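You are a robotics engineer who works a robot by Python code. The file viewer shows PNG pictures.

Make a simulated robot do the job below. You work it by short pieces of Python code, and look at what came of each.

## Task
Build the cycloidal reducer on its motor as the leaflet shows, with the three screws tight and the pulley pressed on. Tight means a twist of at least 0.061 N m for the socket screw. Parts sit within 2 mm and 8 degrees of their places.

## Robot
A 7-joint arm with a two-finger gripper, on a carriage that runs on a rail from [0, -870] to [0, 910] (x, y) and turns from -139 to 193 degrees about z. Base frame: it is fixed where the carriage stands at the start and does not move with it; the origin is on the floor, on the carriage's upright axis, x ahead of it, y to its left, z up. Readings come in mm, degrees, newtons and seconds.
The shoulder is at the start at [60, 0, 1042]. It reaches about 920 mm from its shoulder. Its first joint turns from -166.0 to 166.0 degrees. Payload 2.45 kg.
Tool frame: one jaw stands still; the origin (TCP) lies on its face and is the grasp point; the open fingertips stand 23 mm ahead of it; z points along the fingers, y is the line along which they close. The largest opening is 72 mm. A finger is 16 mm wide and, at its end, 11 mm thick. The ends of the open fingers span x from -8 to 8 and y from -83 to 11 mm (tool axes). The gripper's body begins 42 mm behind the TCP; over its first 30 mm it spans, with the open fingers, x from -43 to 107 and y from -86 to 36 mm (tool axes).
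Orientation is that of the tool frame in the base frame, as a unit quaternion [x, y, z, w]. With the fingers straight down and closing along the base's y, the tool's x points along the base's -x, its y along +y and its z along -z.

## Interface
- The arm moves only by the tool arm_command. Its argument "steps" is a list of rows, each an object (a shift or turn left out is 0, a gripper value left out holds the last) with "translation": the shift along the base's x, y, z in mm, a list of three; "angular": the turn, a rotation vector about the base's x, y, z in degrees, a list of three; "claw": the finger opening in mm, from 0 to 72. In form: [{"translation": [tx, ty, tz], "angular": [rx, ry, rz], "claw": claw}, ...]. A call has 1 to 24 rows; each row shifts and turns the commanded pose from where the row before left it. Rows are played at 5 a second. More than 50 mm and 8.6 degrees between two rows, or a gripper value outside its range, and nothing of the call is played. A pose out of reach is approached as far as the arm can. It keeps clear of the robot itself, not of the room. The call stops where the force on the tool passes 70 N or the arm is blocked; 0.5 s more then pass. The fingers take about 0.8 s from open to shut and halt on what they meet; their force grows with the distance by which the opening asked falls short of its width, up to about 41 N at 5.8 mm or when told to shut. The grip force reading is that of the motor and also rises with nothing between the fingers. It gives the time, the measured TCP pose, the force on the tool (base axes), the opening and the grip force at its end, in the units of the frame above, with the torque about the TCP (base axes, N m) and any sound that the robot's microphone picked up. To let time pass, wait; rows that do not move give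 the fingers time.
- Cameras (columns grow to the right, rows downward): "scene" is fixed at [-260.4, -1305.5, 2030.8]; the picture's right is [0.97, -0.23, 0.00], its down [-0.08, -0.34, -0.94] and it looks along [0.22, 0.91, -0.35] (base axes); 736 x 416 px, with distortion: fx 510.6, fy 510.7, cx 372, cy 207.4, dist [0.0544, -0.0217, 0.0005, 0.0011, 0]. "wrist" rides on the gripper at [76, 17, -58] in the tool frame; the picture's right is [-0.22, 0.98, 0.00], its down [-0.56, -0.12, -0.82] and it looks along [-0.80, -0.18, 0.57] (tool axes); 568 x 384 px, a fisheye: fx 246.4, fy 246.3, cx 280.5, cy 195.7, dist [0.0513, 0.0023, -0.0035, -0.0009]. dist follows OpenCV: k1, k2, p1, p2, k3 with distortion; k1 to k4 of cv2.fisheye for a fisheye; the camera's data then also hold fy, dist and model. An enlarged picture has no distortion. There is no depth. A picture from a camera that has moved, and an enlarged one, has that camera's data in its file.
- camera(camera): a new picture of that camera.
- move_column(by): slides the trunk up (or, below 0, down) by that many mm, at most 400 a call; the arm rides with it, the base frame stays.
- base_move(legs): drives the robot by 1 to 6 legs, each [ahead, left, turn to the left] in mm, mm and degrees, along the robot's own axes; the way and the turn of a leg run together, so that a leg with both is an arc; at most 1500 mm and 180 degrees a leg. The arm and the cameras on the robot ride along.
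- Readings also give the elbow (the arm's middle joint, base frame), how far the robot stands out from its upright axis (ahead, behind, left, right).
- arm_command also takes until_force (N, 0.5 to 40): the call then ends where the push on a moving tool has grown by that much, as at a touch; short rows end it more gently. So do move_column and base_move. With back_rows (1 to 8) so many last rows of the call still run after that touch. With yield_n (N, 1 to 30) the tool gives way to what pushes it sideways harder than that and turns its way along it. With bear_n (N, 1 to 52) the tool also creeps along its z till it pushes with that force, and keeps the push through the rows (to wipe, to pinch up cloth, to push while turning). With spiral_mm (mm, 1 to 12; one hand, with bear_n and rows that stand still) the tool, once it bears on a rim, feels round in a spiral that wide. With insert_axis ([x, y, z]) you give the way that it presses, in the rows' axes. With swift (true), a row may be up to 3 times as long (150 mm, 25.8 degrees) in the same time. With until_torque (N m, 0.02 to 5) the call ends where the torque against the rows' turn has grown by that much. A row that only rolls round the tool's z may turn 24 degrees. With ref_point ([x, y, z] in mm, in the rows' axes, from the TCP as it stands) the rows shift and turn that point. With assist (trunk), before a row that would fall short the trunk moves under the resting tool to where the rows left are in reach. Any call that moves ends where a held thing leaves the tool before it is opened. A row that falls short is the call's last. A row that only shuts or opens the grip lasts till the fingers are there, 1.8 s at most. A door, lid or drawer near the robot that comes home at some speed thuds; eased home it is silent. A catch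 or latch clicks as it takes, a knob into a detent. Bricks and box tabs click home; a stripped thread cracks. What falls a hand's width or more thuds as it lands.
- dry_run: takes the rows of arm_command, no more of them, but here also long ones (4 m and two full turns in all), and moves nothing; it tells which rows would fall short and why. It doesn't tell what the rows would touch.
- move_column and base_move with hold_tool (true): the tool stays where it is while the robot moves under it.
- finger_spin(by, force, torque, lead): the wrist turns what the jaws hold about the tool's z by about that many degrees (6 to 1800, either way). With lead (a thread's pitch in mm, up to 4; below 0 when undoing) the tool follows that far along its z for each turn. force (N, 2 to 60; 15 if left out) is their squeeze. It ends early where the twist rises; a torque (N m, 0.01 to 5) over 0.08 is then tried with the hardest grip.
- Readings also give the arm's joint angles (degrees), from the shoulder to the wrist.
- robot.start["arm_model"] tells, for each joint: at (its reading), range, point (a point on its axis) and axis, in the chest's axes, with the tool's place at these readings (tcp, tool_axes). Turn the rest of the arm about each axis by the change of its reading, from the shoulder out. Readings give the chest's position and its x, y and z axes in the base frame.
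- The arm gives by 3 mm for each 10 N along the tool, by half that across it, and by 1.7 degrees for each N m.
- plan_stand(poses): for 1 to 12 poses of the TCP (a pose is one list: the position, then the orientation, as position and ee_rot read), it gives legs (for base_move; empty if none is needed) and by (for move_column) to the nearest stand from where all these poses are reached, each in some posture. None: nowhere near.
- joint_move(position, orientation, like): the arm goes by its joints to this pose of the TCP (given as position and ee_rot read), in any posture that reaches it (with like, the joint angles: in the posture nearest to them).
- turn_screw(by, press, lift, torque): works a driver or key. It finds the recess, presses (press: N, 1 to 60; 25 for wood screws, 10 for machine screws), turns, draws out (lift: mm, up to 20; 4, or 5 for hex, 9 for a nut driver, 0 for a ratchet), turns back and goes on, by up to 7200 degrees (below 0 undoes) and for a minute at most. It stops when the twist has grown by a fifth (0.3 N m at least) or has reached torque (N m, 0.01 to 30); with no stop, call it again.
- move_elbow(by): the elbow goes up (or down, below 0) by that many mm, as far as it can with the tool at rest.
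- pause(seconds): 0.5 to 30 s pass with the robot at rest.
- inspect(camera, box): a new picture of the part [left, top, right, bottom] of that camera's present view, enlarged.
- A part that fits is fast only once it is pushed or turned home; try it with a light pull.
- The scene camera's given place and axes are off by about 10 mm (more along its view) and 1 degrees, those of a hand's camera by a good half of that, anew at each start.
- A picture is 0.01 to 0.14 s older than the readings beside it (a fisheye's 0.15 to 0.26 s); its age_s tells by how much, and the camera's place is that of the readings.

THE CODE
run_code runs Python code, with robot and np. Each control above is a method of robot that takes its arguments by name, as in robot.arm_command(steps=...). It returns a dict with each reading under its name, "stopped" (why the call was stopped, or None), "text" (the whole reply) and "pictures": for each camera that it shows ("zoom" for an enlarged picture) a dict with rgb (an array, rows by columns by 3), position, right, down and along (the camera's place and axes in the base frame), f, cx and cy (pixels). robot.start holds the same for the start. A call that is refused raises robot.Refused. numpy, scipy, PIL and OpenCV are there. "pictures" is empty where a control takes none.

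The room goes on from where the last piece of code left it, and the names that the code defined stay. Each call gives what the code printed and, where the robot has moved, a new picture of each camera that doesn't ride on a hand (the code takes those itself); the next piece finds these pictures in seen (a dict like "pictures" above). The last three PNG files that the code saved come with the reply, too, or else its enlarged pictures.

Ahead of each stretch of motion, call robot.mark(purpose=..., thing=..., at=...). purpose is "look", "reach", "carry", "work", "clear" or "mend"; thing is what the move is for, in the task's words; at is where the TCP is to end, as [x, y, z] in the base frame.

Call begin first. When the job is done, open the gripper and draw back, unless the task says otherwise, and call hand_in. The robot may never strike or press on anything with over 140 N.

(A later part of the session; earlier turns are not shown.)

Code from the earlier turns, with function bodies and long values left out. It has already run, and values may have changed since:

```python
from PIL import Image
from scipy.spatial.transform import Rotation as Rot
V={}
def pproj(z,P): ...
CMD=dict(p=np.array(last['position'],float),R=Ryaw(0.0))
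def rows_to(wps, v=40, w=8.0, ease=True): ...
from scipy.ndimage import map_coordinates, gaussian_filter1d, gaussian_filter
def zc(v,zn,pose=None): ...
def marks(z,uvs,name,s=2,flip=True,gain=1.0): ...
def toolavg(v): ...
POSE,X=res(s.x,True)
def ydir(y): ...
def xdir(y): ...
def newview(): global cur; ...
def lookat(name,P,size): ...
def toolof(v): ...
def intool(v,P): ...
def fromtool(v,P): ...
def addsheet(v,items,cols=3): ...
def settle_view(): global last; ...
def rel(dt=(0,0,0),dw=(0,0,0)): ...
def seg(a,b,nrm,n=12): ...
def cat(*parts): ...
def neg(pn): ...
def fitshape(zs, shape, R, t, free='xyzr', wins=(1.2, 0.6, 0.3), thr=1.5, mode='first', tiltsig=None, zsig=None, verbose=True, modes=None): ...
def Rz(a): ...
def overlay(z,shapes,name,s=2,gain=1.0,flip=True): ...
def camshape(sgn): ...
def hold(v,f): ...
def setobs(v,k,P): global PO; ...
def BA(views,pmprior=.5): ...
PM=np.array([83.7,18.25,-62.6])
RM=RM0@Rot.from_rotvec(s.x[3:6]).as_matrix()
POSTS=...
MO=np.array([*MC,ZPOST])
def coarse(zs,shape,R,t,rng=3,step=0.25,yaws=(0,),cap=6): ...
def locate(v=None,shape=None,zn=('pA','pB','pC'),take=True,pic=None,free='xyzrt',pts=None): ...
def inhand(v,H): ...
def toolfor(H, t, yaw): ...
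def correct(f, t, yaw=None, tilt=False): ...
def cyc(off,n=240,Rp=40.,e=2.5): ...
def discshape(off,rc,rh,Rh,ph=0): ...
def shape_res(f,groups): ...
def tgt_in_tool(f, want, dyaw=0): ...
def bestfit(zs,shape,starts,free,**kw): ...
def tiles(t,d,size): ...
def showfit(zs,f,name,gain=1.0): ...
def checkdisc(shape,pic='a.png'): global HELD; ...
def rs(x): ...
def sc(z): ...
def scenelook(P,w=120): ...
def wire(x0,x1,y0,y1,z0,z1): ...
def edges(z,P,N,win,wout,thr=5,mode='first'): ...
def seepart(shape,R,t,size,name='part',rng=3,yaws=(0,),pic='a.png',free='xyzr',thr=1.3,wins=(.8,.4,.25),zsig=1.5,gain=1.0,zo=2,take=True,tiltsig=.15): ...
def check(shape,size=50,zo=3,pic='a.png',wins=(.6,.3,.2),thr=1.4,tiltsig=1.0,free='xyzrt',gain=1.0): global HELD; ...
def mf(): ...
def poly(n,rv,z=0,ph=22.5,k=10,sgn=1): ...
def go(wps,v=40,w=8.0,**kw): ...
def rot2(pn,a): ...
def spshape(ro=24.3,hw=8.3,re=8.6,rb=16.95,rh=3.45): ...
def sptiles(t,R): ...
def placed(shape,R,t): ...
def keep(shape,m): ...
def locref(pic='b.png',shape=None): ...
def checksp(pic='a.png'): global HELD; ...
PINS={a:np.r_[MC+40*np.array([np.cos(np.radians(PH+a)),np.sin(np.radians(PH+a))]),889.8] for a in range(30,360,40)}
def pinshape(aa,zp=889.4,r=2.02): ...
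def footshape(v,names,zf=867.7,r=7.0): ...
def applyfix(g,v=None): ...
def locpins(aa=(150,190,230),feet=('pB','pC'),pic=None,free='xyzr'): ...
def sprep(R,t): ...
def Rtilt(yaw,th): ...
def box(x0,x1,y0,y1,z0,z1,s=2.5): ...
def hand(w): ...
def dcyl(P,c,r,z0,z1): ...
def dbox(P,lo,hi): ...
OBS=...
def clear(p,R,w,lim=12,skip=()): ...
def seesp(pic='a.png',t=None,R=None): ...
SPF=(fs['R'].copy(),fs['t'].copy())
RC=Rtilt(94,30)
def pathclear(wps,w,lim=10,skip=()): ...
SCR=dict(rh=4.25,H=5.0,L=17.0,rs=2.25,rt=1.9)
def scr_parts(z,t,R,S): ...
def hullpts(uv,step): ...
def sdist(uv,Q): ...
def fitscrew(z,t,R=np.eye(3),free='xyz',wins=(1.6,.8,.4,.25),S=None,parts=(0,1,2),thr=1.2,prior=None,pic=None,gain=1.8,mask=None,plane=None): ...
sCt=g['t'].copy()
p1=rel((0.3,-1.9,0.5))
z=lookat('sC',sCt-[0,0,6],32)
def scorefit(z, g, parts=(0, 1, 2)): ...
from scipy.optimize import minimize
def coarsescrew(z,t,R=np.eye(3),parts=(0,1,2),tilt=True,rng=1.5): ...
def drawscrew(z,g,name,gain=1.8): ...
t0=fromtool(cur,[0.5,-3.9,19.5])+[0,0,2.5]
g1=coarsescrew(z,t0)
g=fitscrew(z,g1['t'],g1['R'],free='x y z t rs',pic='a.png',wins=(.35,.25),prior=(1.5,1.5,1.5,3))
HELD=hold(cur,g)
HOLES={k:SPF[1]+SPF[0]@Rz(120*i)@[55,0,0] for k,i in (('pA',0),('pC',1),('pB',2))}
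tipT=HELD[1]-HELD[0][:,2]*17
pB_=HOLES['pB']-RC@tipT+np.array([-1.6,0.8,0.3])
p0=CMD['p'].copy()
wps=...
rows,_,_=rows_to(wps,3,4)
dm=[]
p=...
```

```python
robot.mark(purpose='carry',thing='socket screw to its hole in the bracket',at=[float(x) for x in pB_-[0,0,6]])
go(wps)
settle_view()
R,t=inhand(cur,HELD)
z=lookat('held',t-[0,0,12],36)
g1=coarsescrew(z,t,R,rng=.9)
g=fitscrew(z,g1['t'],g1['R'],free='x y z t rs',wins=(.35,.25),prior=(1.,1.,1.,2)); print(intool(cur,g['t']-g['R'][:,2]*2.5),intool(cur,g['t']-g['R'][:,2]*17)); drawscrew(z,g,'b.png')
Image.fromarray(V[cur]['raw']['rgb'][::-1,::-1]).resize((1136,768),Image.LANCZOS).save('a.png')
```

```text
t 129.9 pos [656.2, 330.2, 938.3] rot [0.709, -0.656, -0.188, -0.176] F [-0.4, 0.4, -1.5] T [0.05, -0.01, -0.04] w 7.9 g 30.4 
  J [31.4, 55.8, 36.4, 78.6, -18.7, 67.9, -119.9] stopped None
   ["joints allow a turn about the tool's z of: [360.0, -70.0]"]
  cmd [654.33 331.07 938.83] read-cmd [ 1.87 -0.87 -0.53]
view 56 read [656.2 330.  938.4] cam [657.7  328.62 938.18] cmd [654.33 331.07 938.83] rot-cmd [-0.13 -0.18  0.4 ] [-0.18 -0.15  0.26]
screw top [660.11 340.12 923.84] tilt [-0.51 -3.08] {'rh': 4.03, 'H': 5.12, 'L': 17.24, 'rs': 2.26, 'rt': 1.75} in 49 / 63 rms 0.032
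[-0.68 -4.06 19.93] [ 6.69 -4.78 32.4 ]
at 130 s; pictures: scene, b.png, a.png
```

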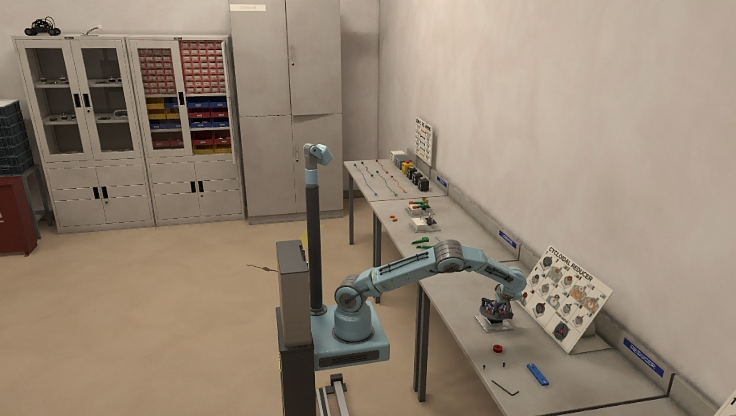

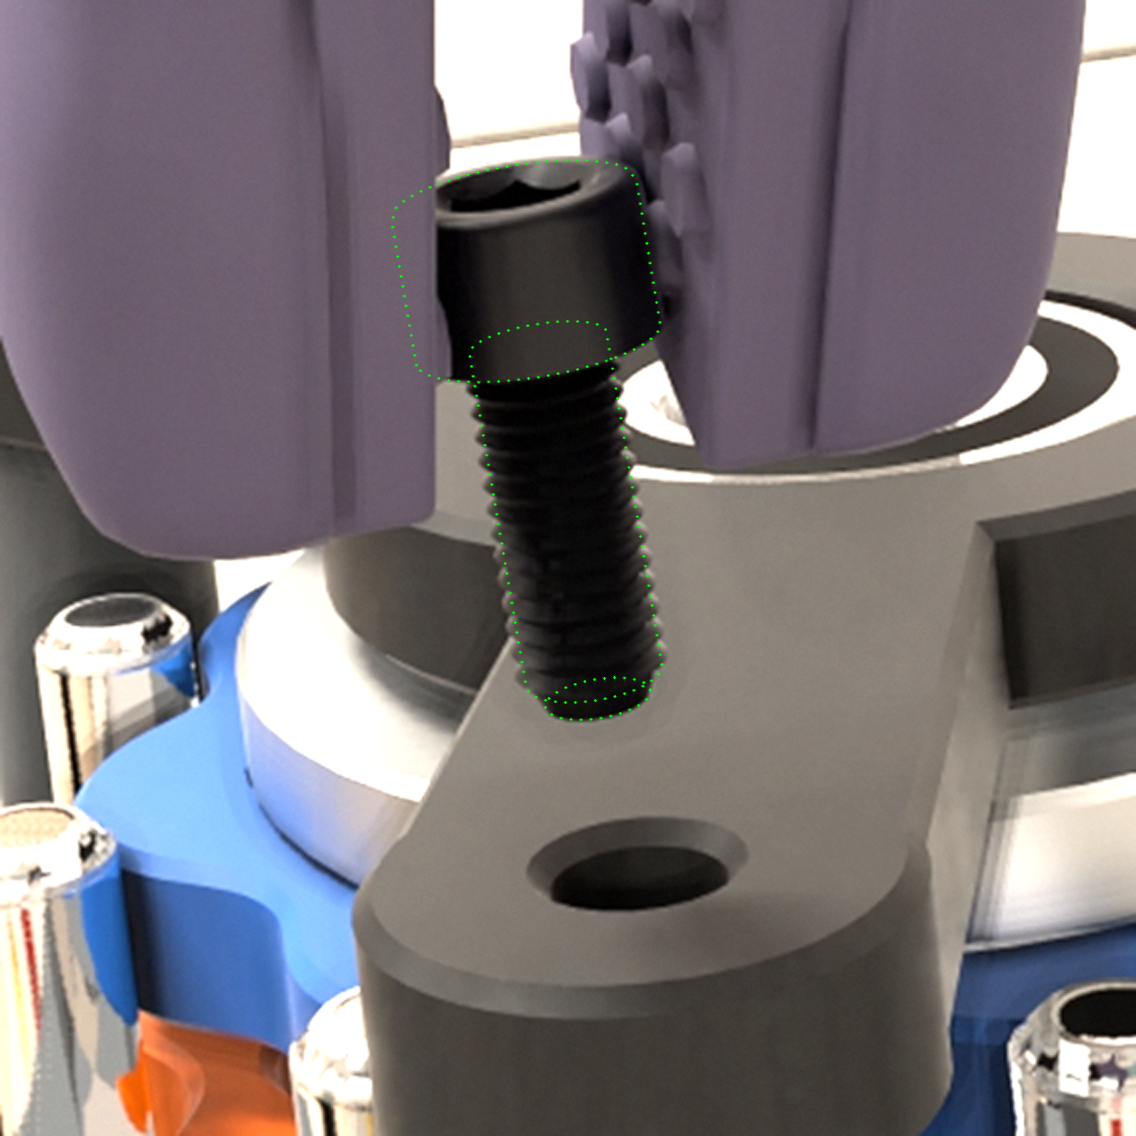

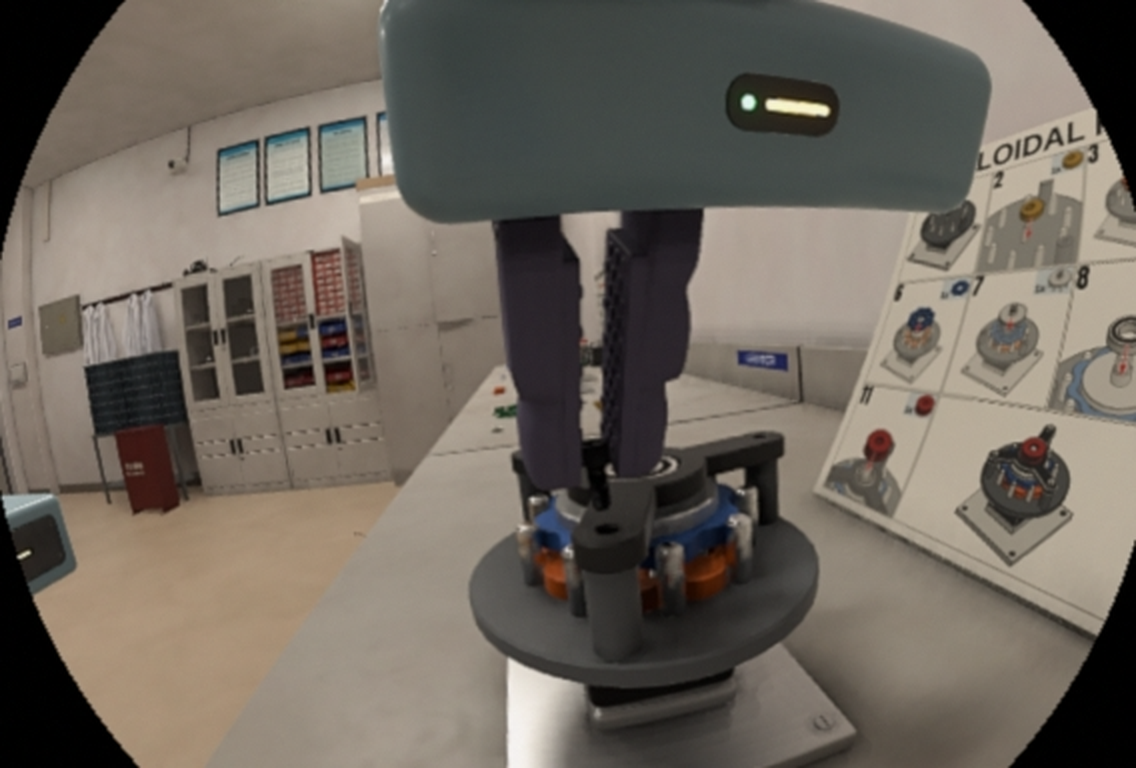

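```python
SS2=spshape(ro=24.23,rb=17.0,rh=3.57)
def locsp(arms=(0,1,2),pic='a.png',hub=True,free='xyzr'):
    R,t=SPF; zs=[lookat(f'e{i}',t+R@Rz(120*i)@[53,0,-1],30) for i in arms]+([lookat('hub',t,62)] if hub else [])
    R1,t1=coarse(zs,SS2,R,t,3,.25)
    ray=(t-POSE[cur][1]); ray/=np.linalg.norm(ray)
    g=bestfit(zs,SS2,[(R1,t1),(R1,t1+ray*1.2),(R1,t1-ray*1.2),(R1,t1+[0,0,.5]),(R1,t1-[0,0,.5]),(R,t)],free,wins=(.8,.5,.3,.2),thr=1.3,tiltsig=.1)
    print('spider seen at',g['t']-t,g['yaw']-np.degrees(np.arctan2(R[1,0],R[0,0])))
    if pic: showfit(zs,g,pic,1.6)
    dR=R@g['R'].T; Rc,pc=POSE[cur]; POSE[cur]=(dR@Rc,dR@(pc-g['t'])+t)
    Rt,pt=toolof(cur); print('  tool at',pt,'cmd-true',V[cur]['cmd'][0]-pt); return g
HELD=hold(cur,g)
gs=locsp((0,2))
R,t=inhand(cur,HELD); print('head',t,'tip',t-R[:,2]*17,'tip-hole',t-R[:,2]*17-HOLES['pB'])
```

```text
in hand [-1.95 -3.93 17.78] yaw rel -94.41887096333204
best fit t [679.66 387.52 902.73] tilt [0. 0.] yaw 10.36 in 188 / 214 rms 0.048 [ 66.  57.  76.  64. 144.  40.]
spider seen at [ 1.16 -3.92 -0.32] 0.2927798067469709
  tool at [655.5  333.35 938.61] cmd-true [-1.16 -2.28  0.22]
head [658.71 344.14 924.16] tip [659.63 343.99 907.19] tip-hole [-0.13  4.25  4.14]
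at 130 s; pictures: a.png
```

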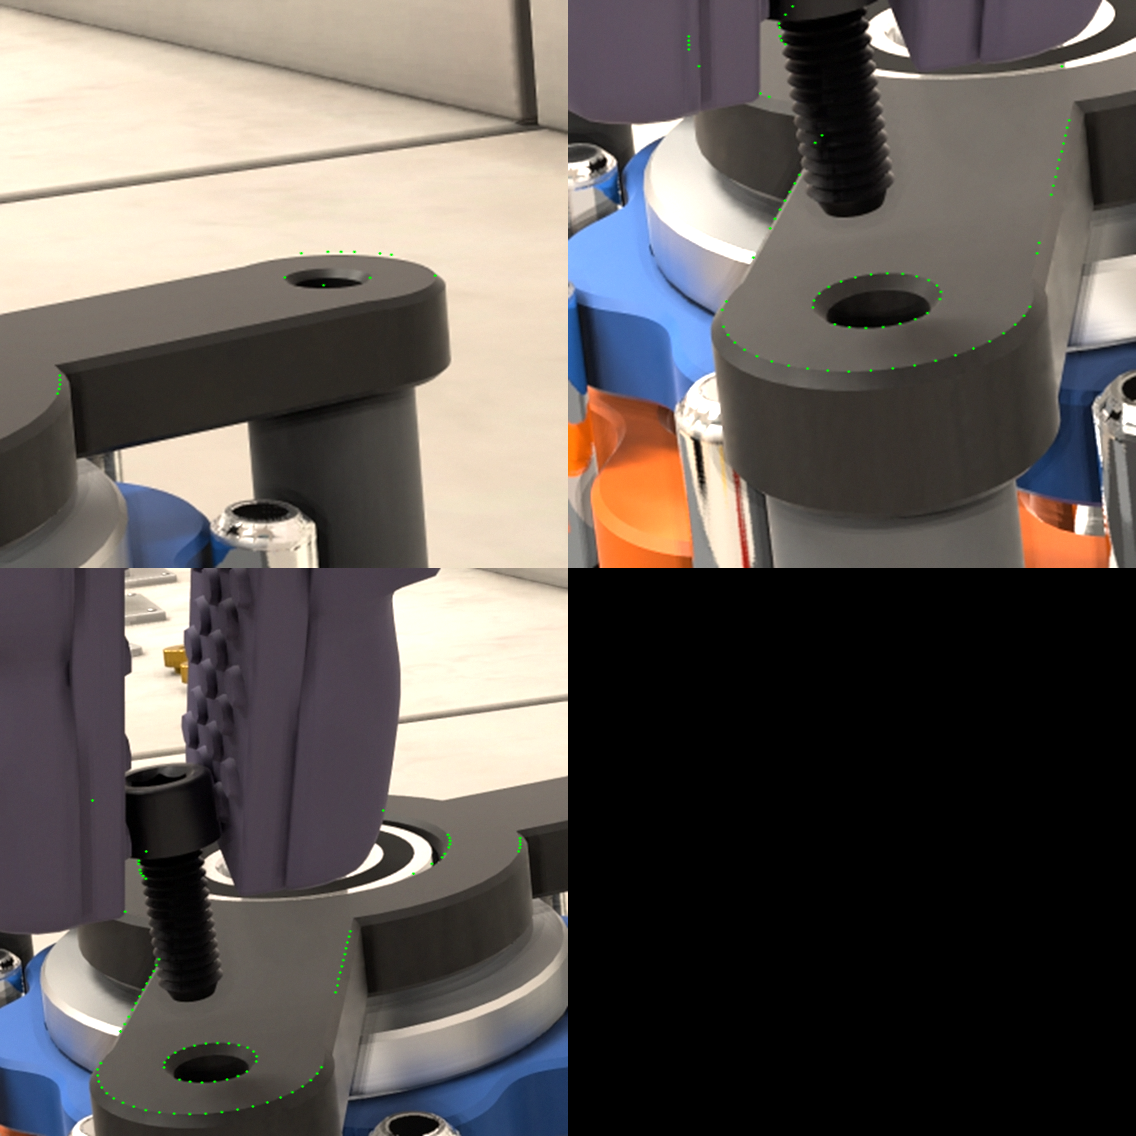

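```python
R_,p_=toolavg(cur); POSE[cur]=(R_@RM,p_+R_@PM)
def spworld(): 
    R,t=SPF; return (SS2[0]@R.T+t-MO,SS2[1]@R.T)
zs=[lookat(f'pin{k}',PINS[k],22) for k in (190,230,270,310,350)]+[lookat('f'+k,np.r_[POSTS[k][:2],870],26) for k in ('pB','pA')]+[zc(cur,'e0'),zc(cur,'e2')]
sh=cat(pinshape((190,230,270,310,350),889.3),footshape(cur,('pB','pA'),868.0),spworld())
def gridfit(zs,sh,zr=(-1.5,-1,-.5,0,.5,1,1.5),free='xyzrt',rng=4):
    st=[]
    for dz in zr: st.append(coarse(zs,sh,np.eye(3),MO+[0,0,dz],rng,.25))
    print(np.round([s[1]-MO for s in st],2).tolist())
    return bestfit(zs,sh,st,free,wins=(.9,.6,.4,.25),thr=1.5,tiltsig=.15)
g2=gridfit(zs,sh); print(g2['t']-MO)
def showall(g,name,cols=3,gain=1.5):
    ims=[marks(o[0],[u],None,1,gain=gain) for o,u in zip(g['obs'],g['uv'])]
    while len(ims)%cols: ims.append(np.zeros_like(ims[0]))
    Image.fromarray(np.vstack([np.hstack(ims[i:i+cols]) for i in range(0,len(ims),cols)])).save(name)
showall(g2,'a.png')
```

```text
[[2.0, -1.0, -1.5], [1.5, -2.25, -1.0], [1.5, -3.5, -0.5], [1.5, -4.0, 0.0], [0.5, -4.0, 0.5], [2.25, -4.0, 1.0], [2.5, -4.0, 1.5]]
best fit t [679.98 389.42 893.92] tilt [ 0.08 -0.09] yaw -0.15 in 611 / 799 rms 0.053 [447. 443. 446. 297. 194. 142. 135.]
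[ 1.8  -2.12 -1.09]
at 130 s; pictures: a.png
```

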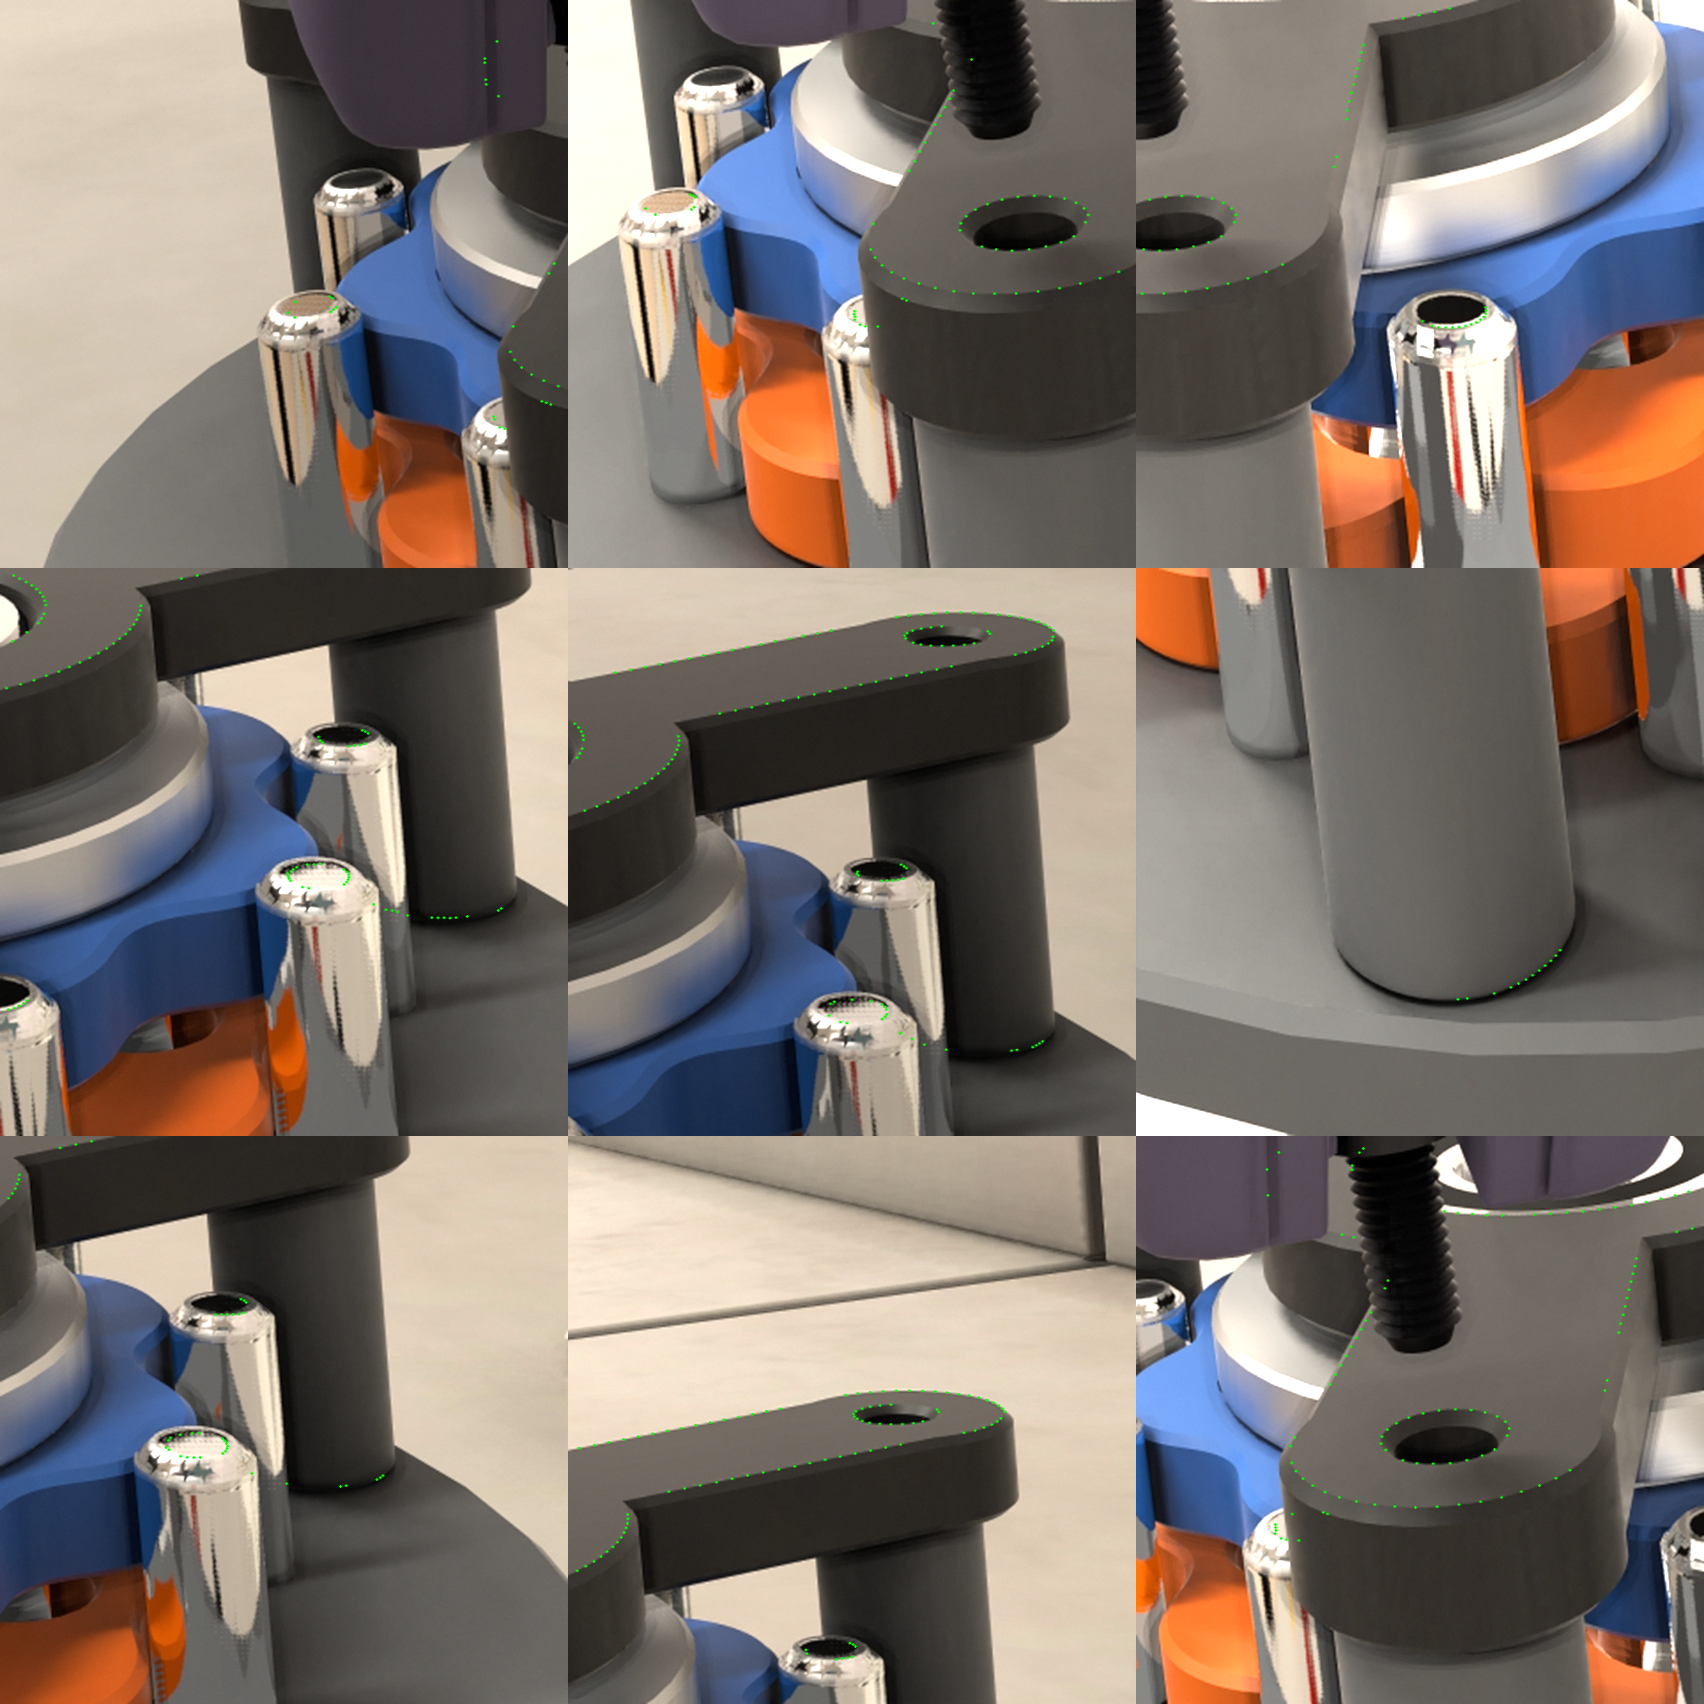

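```python
applyfix(g2); Rt,pt=toolof(cur); print('tool',pt,'cmd-true',CMD['p']-pt)
def checkscrew(pic='b.png',parts=(0,1,2),free='x y z t rs',w=7.9,rng=.6,size=30,zo=10,mask=None):
    global HELD
    R,t=inhand(cur,HELD); z=lookat('held',t-R[:,2]*zo,size); Rt,pt=toolof(cur)
    g1=coarsescrew(z,t,R,parts,rng=rng)
    g=fitscrew(z,g1['t'],g1['R'],free=free,wins=(.35,.25),parts=parts,prior=(.5,.5,.5,1.5),plane=(pt-Rt[:,1]*w/2,Rt[:,1],.06),mask=mask)
    print(' head c',intool(cur,g['t']-g['R'][:,2]*2.5),'tip',intool(cur,g['t']-g['R'][:,2]*17))
    if pic: drawscrew(z,g,pic)
    HELD=(Rt.T@g['R'],(g['t']-pt)@Rt); return g
HELD=(HELD[0],np.array([0,-3.97,19.1])+HELD[0][:,2]*2.5)
g=checkscrew()
tip=g['t']-g['R'][:,2]*17; print('tip-hole',tip-HOLES['pB'],'head-hole',g['t']-HOLES['pB'])
```

```text
tool [655.37 331.43 939.49] cmd-true [-1.04 -0.36 -0.66]
screw top [658.63 341.33 925.4 ] tilt [-0.91 -1.69] {'rh': 4.03, 'H': 5.12, 'L': 17.24, 'rs': 2.15, 'rt': 1.75} in 42 / 62 rms 0.035
 head c [-0.07 -4.08 19.15] tip [ 7.36 -4.47 31.6 ]
tip-hole [-0.62  1.32  5.36] head-hole [-1.12  1.59 22.35]
at 130 s; pictures: b.png
```

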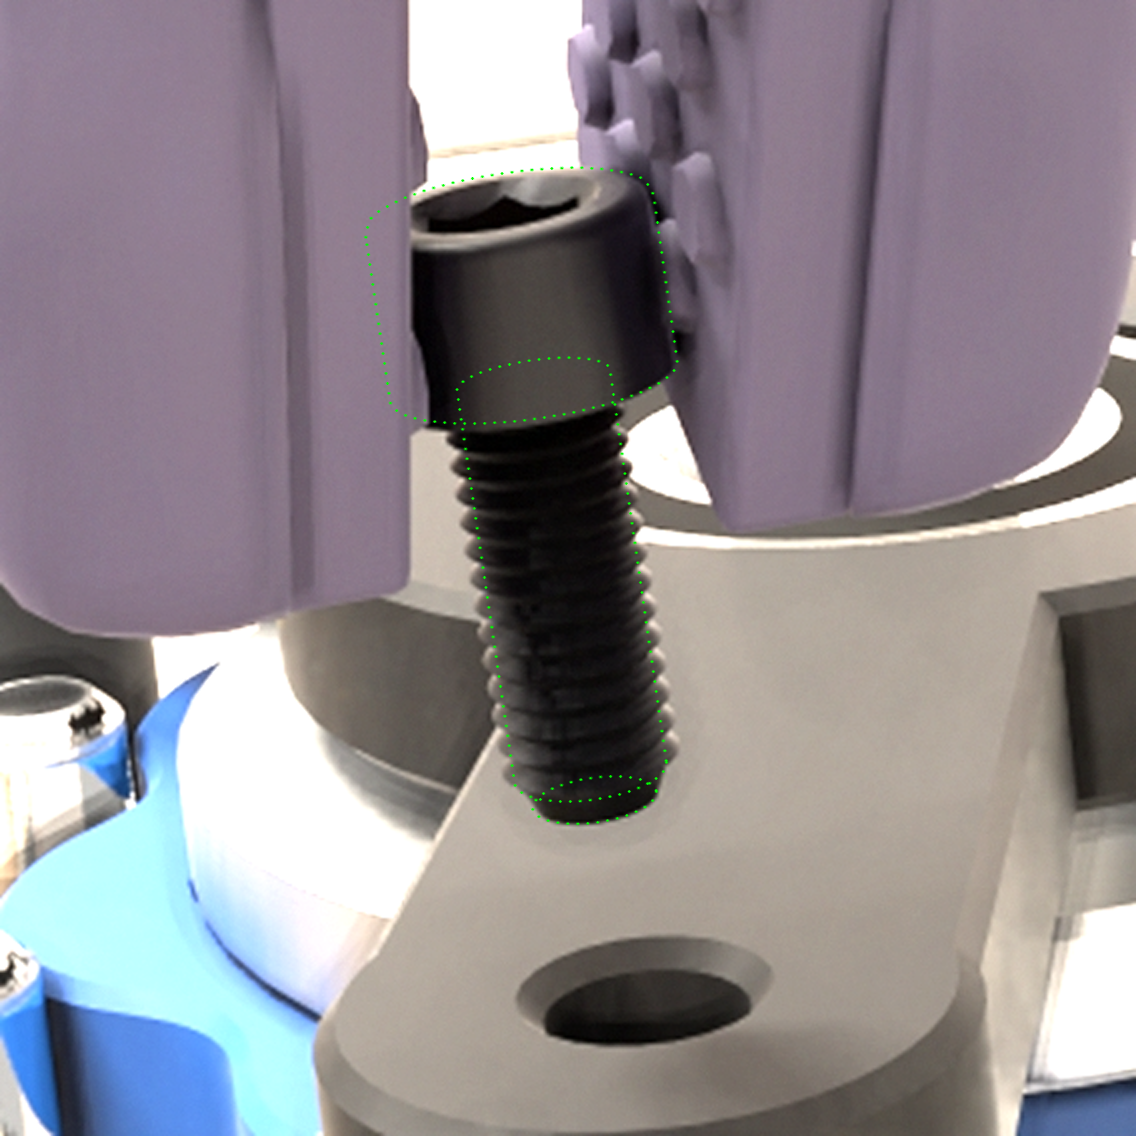

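```python
def tipto(g,target,dR=np.eye(3),k=1.0):
    Rt,pt=toolof(cur); tip=g['t']-g['R'][:,2]*17; d=np.array(target)-tip; d[:2]*=k
    pn=tip+d+dR@(pt-tip); return CMD['p']+pn-pt,dR@CMD['R']
dR=Rot.from_rotvec([0,2.0,0],degrees=True).as_matrix()
p,R=tipto(g,HOLES['pB']+[0,0,1.2],dR,.85); print(p-CMD['p'])
go([(p,R,None,2.5)],until_force=3)
settle_view()
def locall(pins,feet,arms,pic='a.png',zr=(-1.8,-1.2,-.6,0,.6),ctr=(0,0,0),extra=()):
    R,t=SPF
    zs=[lookat(f'pin{k}',PINS[k],22) for k in pins]+[lookat('f'+k,np.r_[POSTS[k][:2],870],26) for k in feet]+[lookat(f'e{i}',t+R@Rz(120*i)@[53,0,-1],30) for i in arms]+list(extra)
    sh=cat(*([pinshape(pins,889.3)] if pins else []),*([footshape(cur,feet,868.0)] if feet else []),spworld())
    st=[coarse(zs,sh,np.eye(3),MO+ctr+np.array([0,0,dz]),3,.25) for dz in zr]
    g=bestfit(zs,sh,st,'xyzrt',wins=(.9,.6,.4,.25),thr=1.5,tiltsig=.15); print('seen at',g['t']-MO)
    if pic: showall(g,pic)
    applyfix(g); Rt,pt=toolof(cur); print('  tool',pt,'cmd-true',CMD['p']-pt); return g
g2=locall((190,270,310,350),('pB',),(0,2),ctr=np.array([1.5,-2,0]))
g=checkscrew(); tip=g['t']-g['R'][:,2]*17; print('tip-hole',tip-HOLES['pB'],'head-hole',g['t']-HOLES['pB'])
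```

```text
[ 1.61 -1.12 -4.05]
t 131.3 pos [657.1, 328.4, 934.9] rot [0.705, -0.66, -0.201, -0.165] F [1.2, 0.9, -1.3] T [0.0, 0.02, -0.02] w 7.9 g 30.8 
  J [30.6, 56.8, 35.6, 76.7, -19.7, 70.9, -120.1] stopped None
   ["joints allow a turn about the tool's z of: [360.0, -70.0]"]
  cmd [655.94 329.95 934.78] read-cmd [ 1.16 -1.55  0.12]
view 57 read [657.1 328.5 934.9] cam [659.85 326.49 934.  ] cmd [655.94 329.95 934.78] rot-cmd [-0.12 -0.21  0.26] [-0.2  -0.25  0.13]
best fit t [679.97 388.66 893.88] tilt [ 0.09 -0.05] yaw -0.21 in 465 / 568 rms 0.054 [342. 342. 342. 341.  95.]
seen at [ 1.79 -2.88 -1.13]
  tool [656.95 330.36 935.7 ] cmd-true [-1.   -0.42 -0.91]
screw top [659.78 340.16 921.55] tilt [-1.67  0.86] {'rh': 4.03, 'H': 5.12, 'L': 17.24, 'rs': 2.13, 'rt': 1.75} in 39 / 60 rms 0.036
 head c [ 0.   -4.06 19.05] tip [ 7.57 -4.28 31.41]
tip-hole [-0.23 -0.07  1.51] head-hole [ 0.02  0.43 18.5 ]
at 132 s; pictures: scene, a.png, b.png
```

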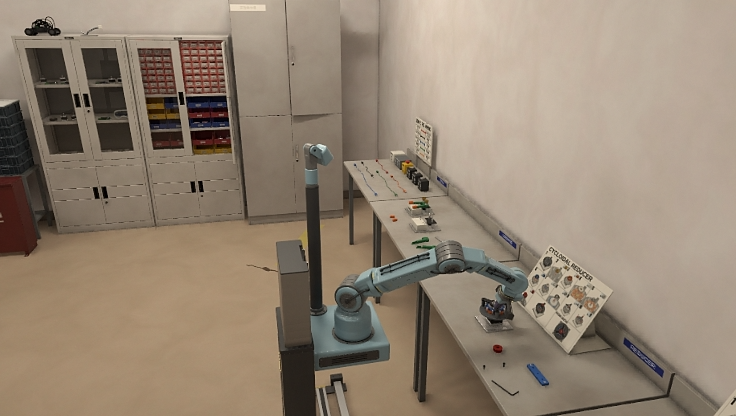

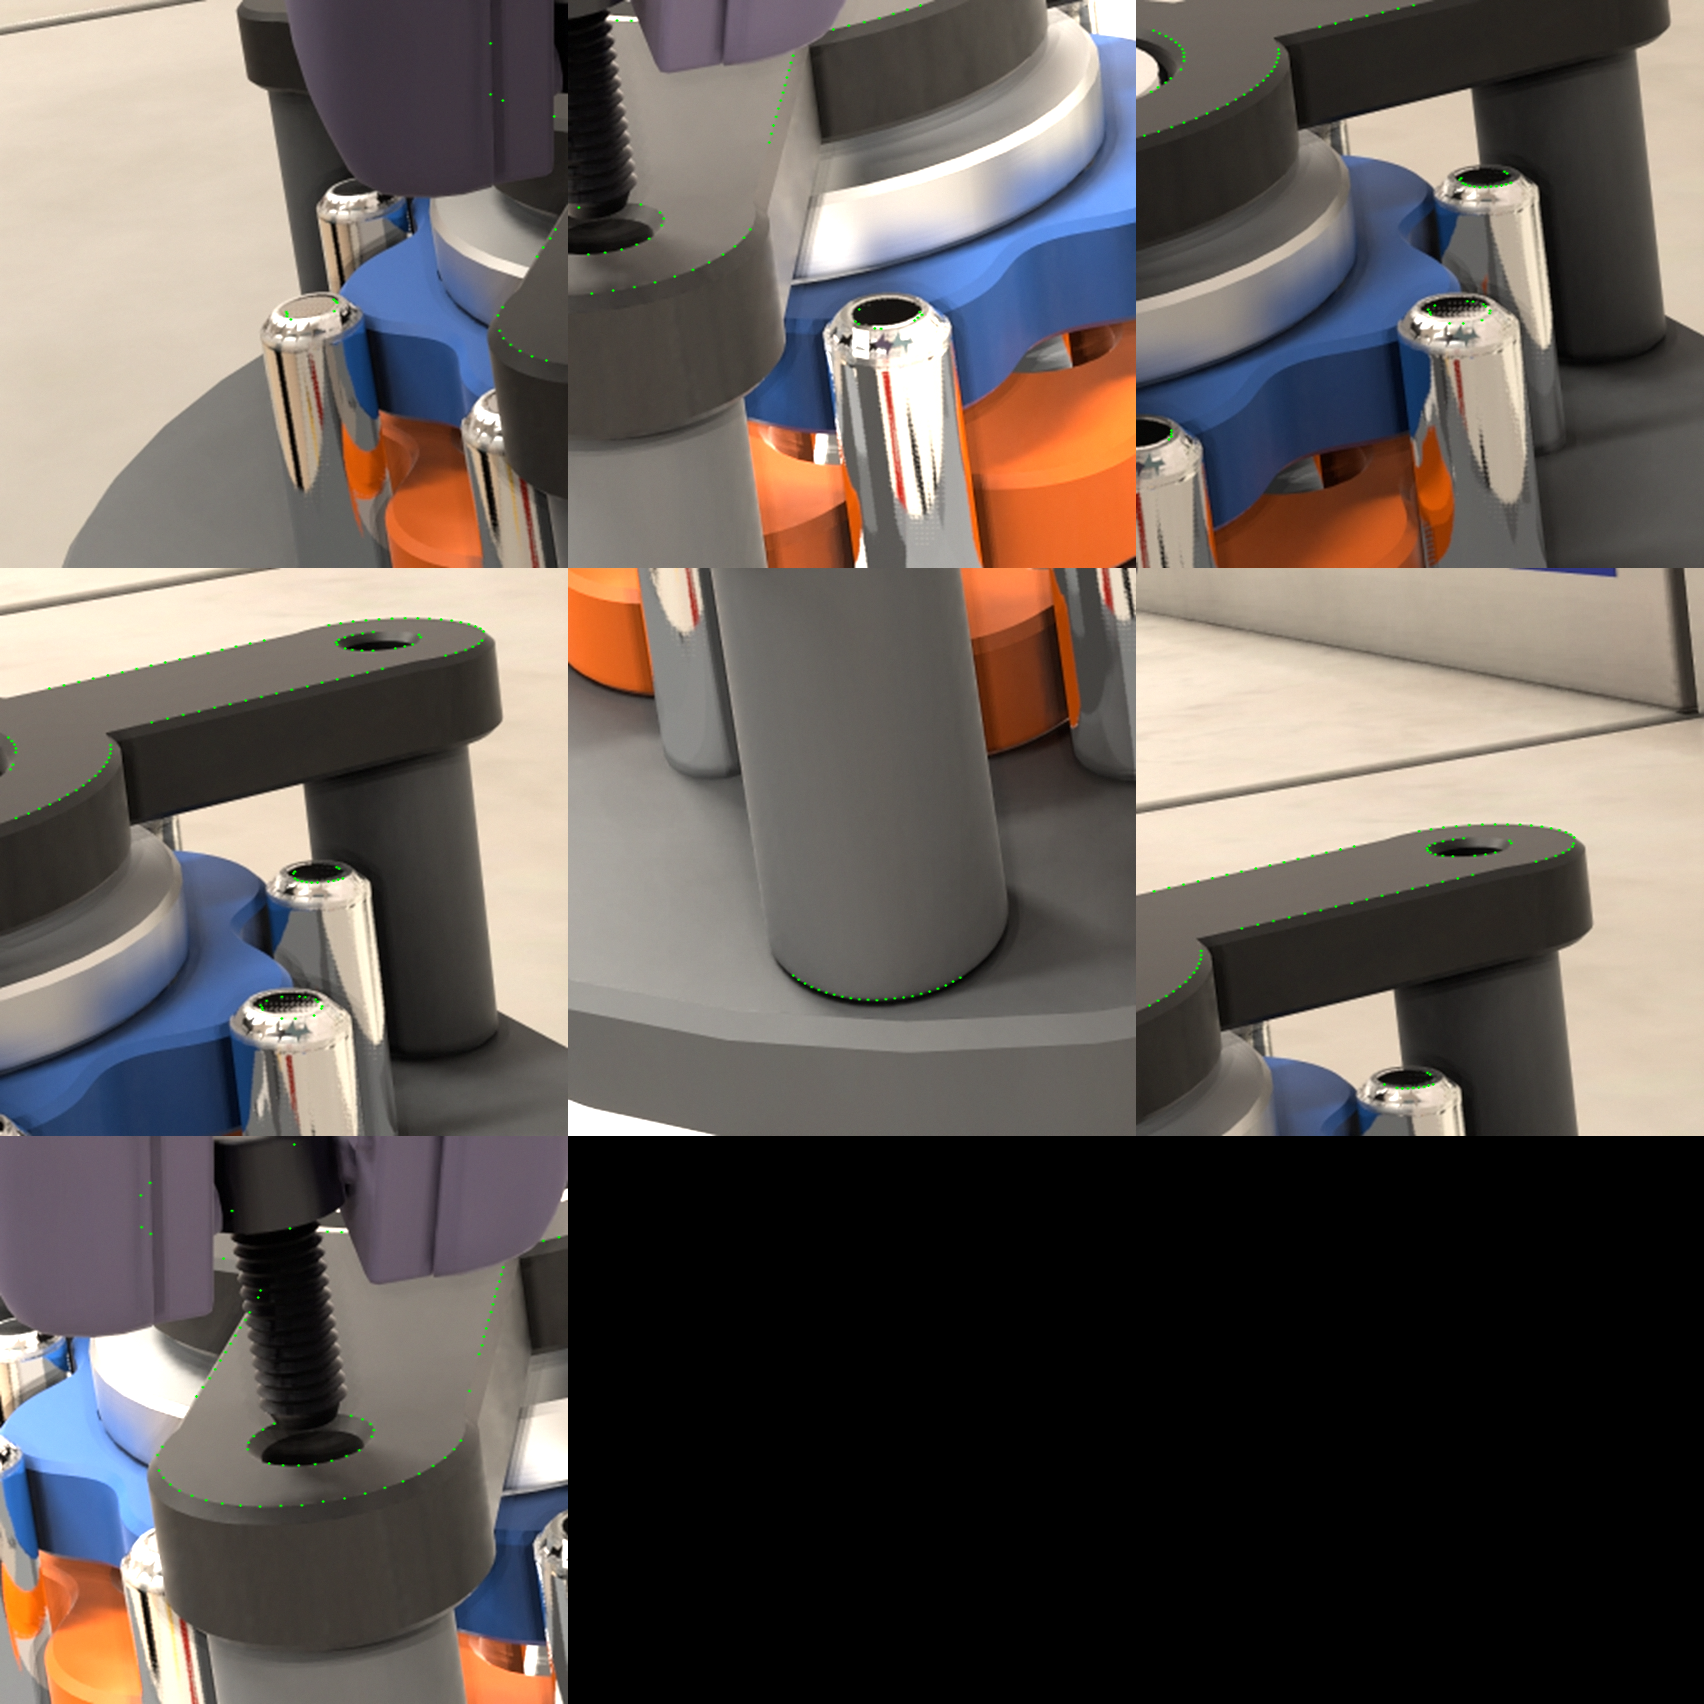

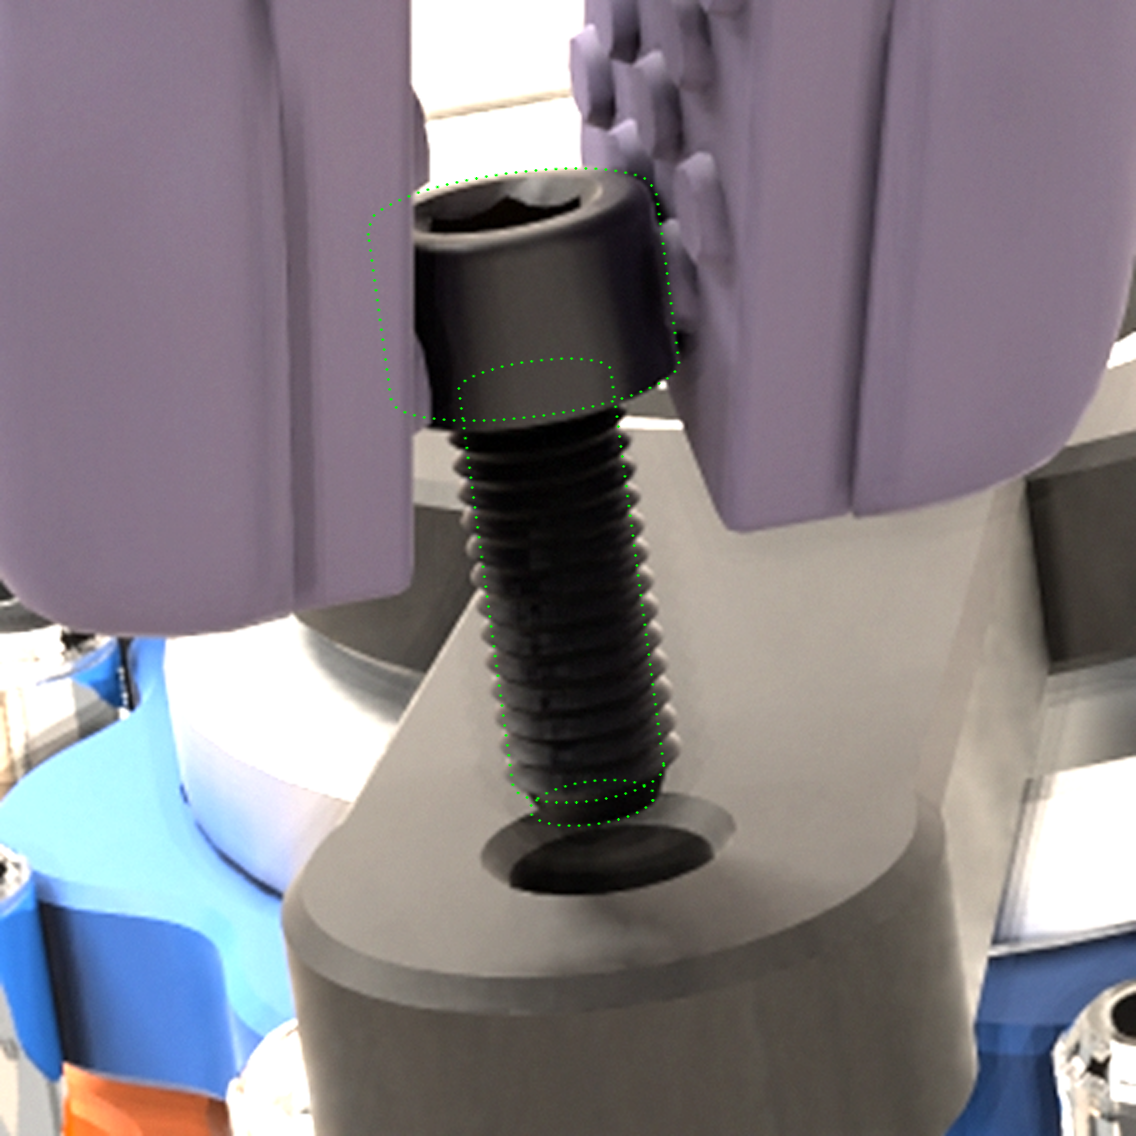

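```python
go([(CMD['p']+[0.1,0,-6.8],None,None,1.8)],until_force=3)
settle_view()
g2=locall((190,270,310,350),('pB',),(0,2),ctr=np.array([1.5,-2,0]))
R,t=inhand(cur,HELD); print('tip-hole',t-R[:,2]*17-HOLES['pB'])
z=lookat('held',t-R[:,2]*10,30); drawscrew(z,dict(t=t,R=R,S=SCR),'b.png')
```

```text
t 133.1 pos [656.5, 327.6, 928.2] rot [0.705, -0.66, -0.2, -0.165] F [0.6, -0.2, 0.2] T [0.01, -0.02, -0.01] w 7.9 g 30.6 
  J [30.5, 57.4, 35.5, 76.9, -19.6, 69.9, -120.0] stopped None
   ["joints allow a turn about the tool's z of: [360.0, -70.0]"]
  cmd [656.04 329.95 927.98] read-cmd [ 0.46 -2.35  0.22]
view 58 read [656.5 327.7 928.1] cam [659.6  327.81 927.95] cmd [656.04 329.95 927.98] rot-cmd [-0.12 -0.21  0.26] [-0.17 -0.25  0.16]
best fit t [680.98 392.48 893.87] tilt [ 0.44 -0.24] yaw -0.38 in 326 / 443 rms 0.056 [124. 230. 219. 218. 153.]
seen at [ 2.8   0.94 -1.14]
  tool [655.82 326.92 929.75] cmd-true [ 0.22  3.02 -1.77]
tip-hole [-1.48 -3.68 -4.49]
at 134 s; pictures: scene, a.png, b.png
```

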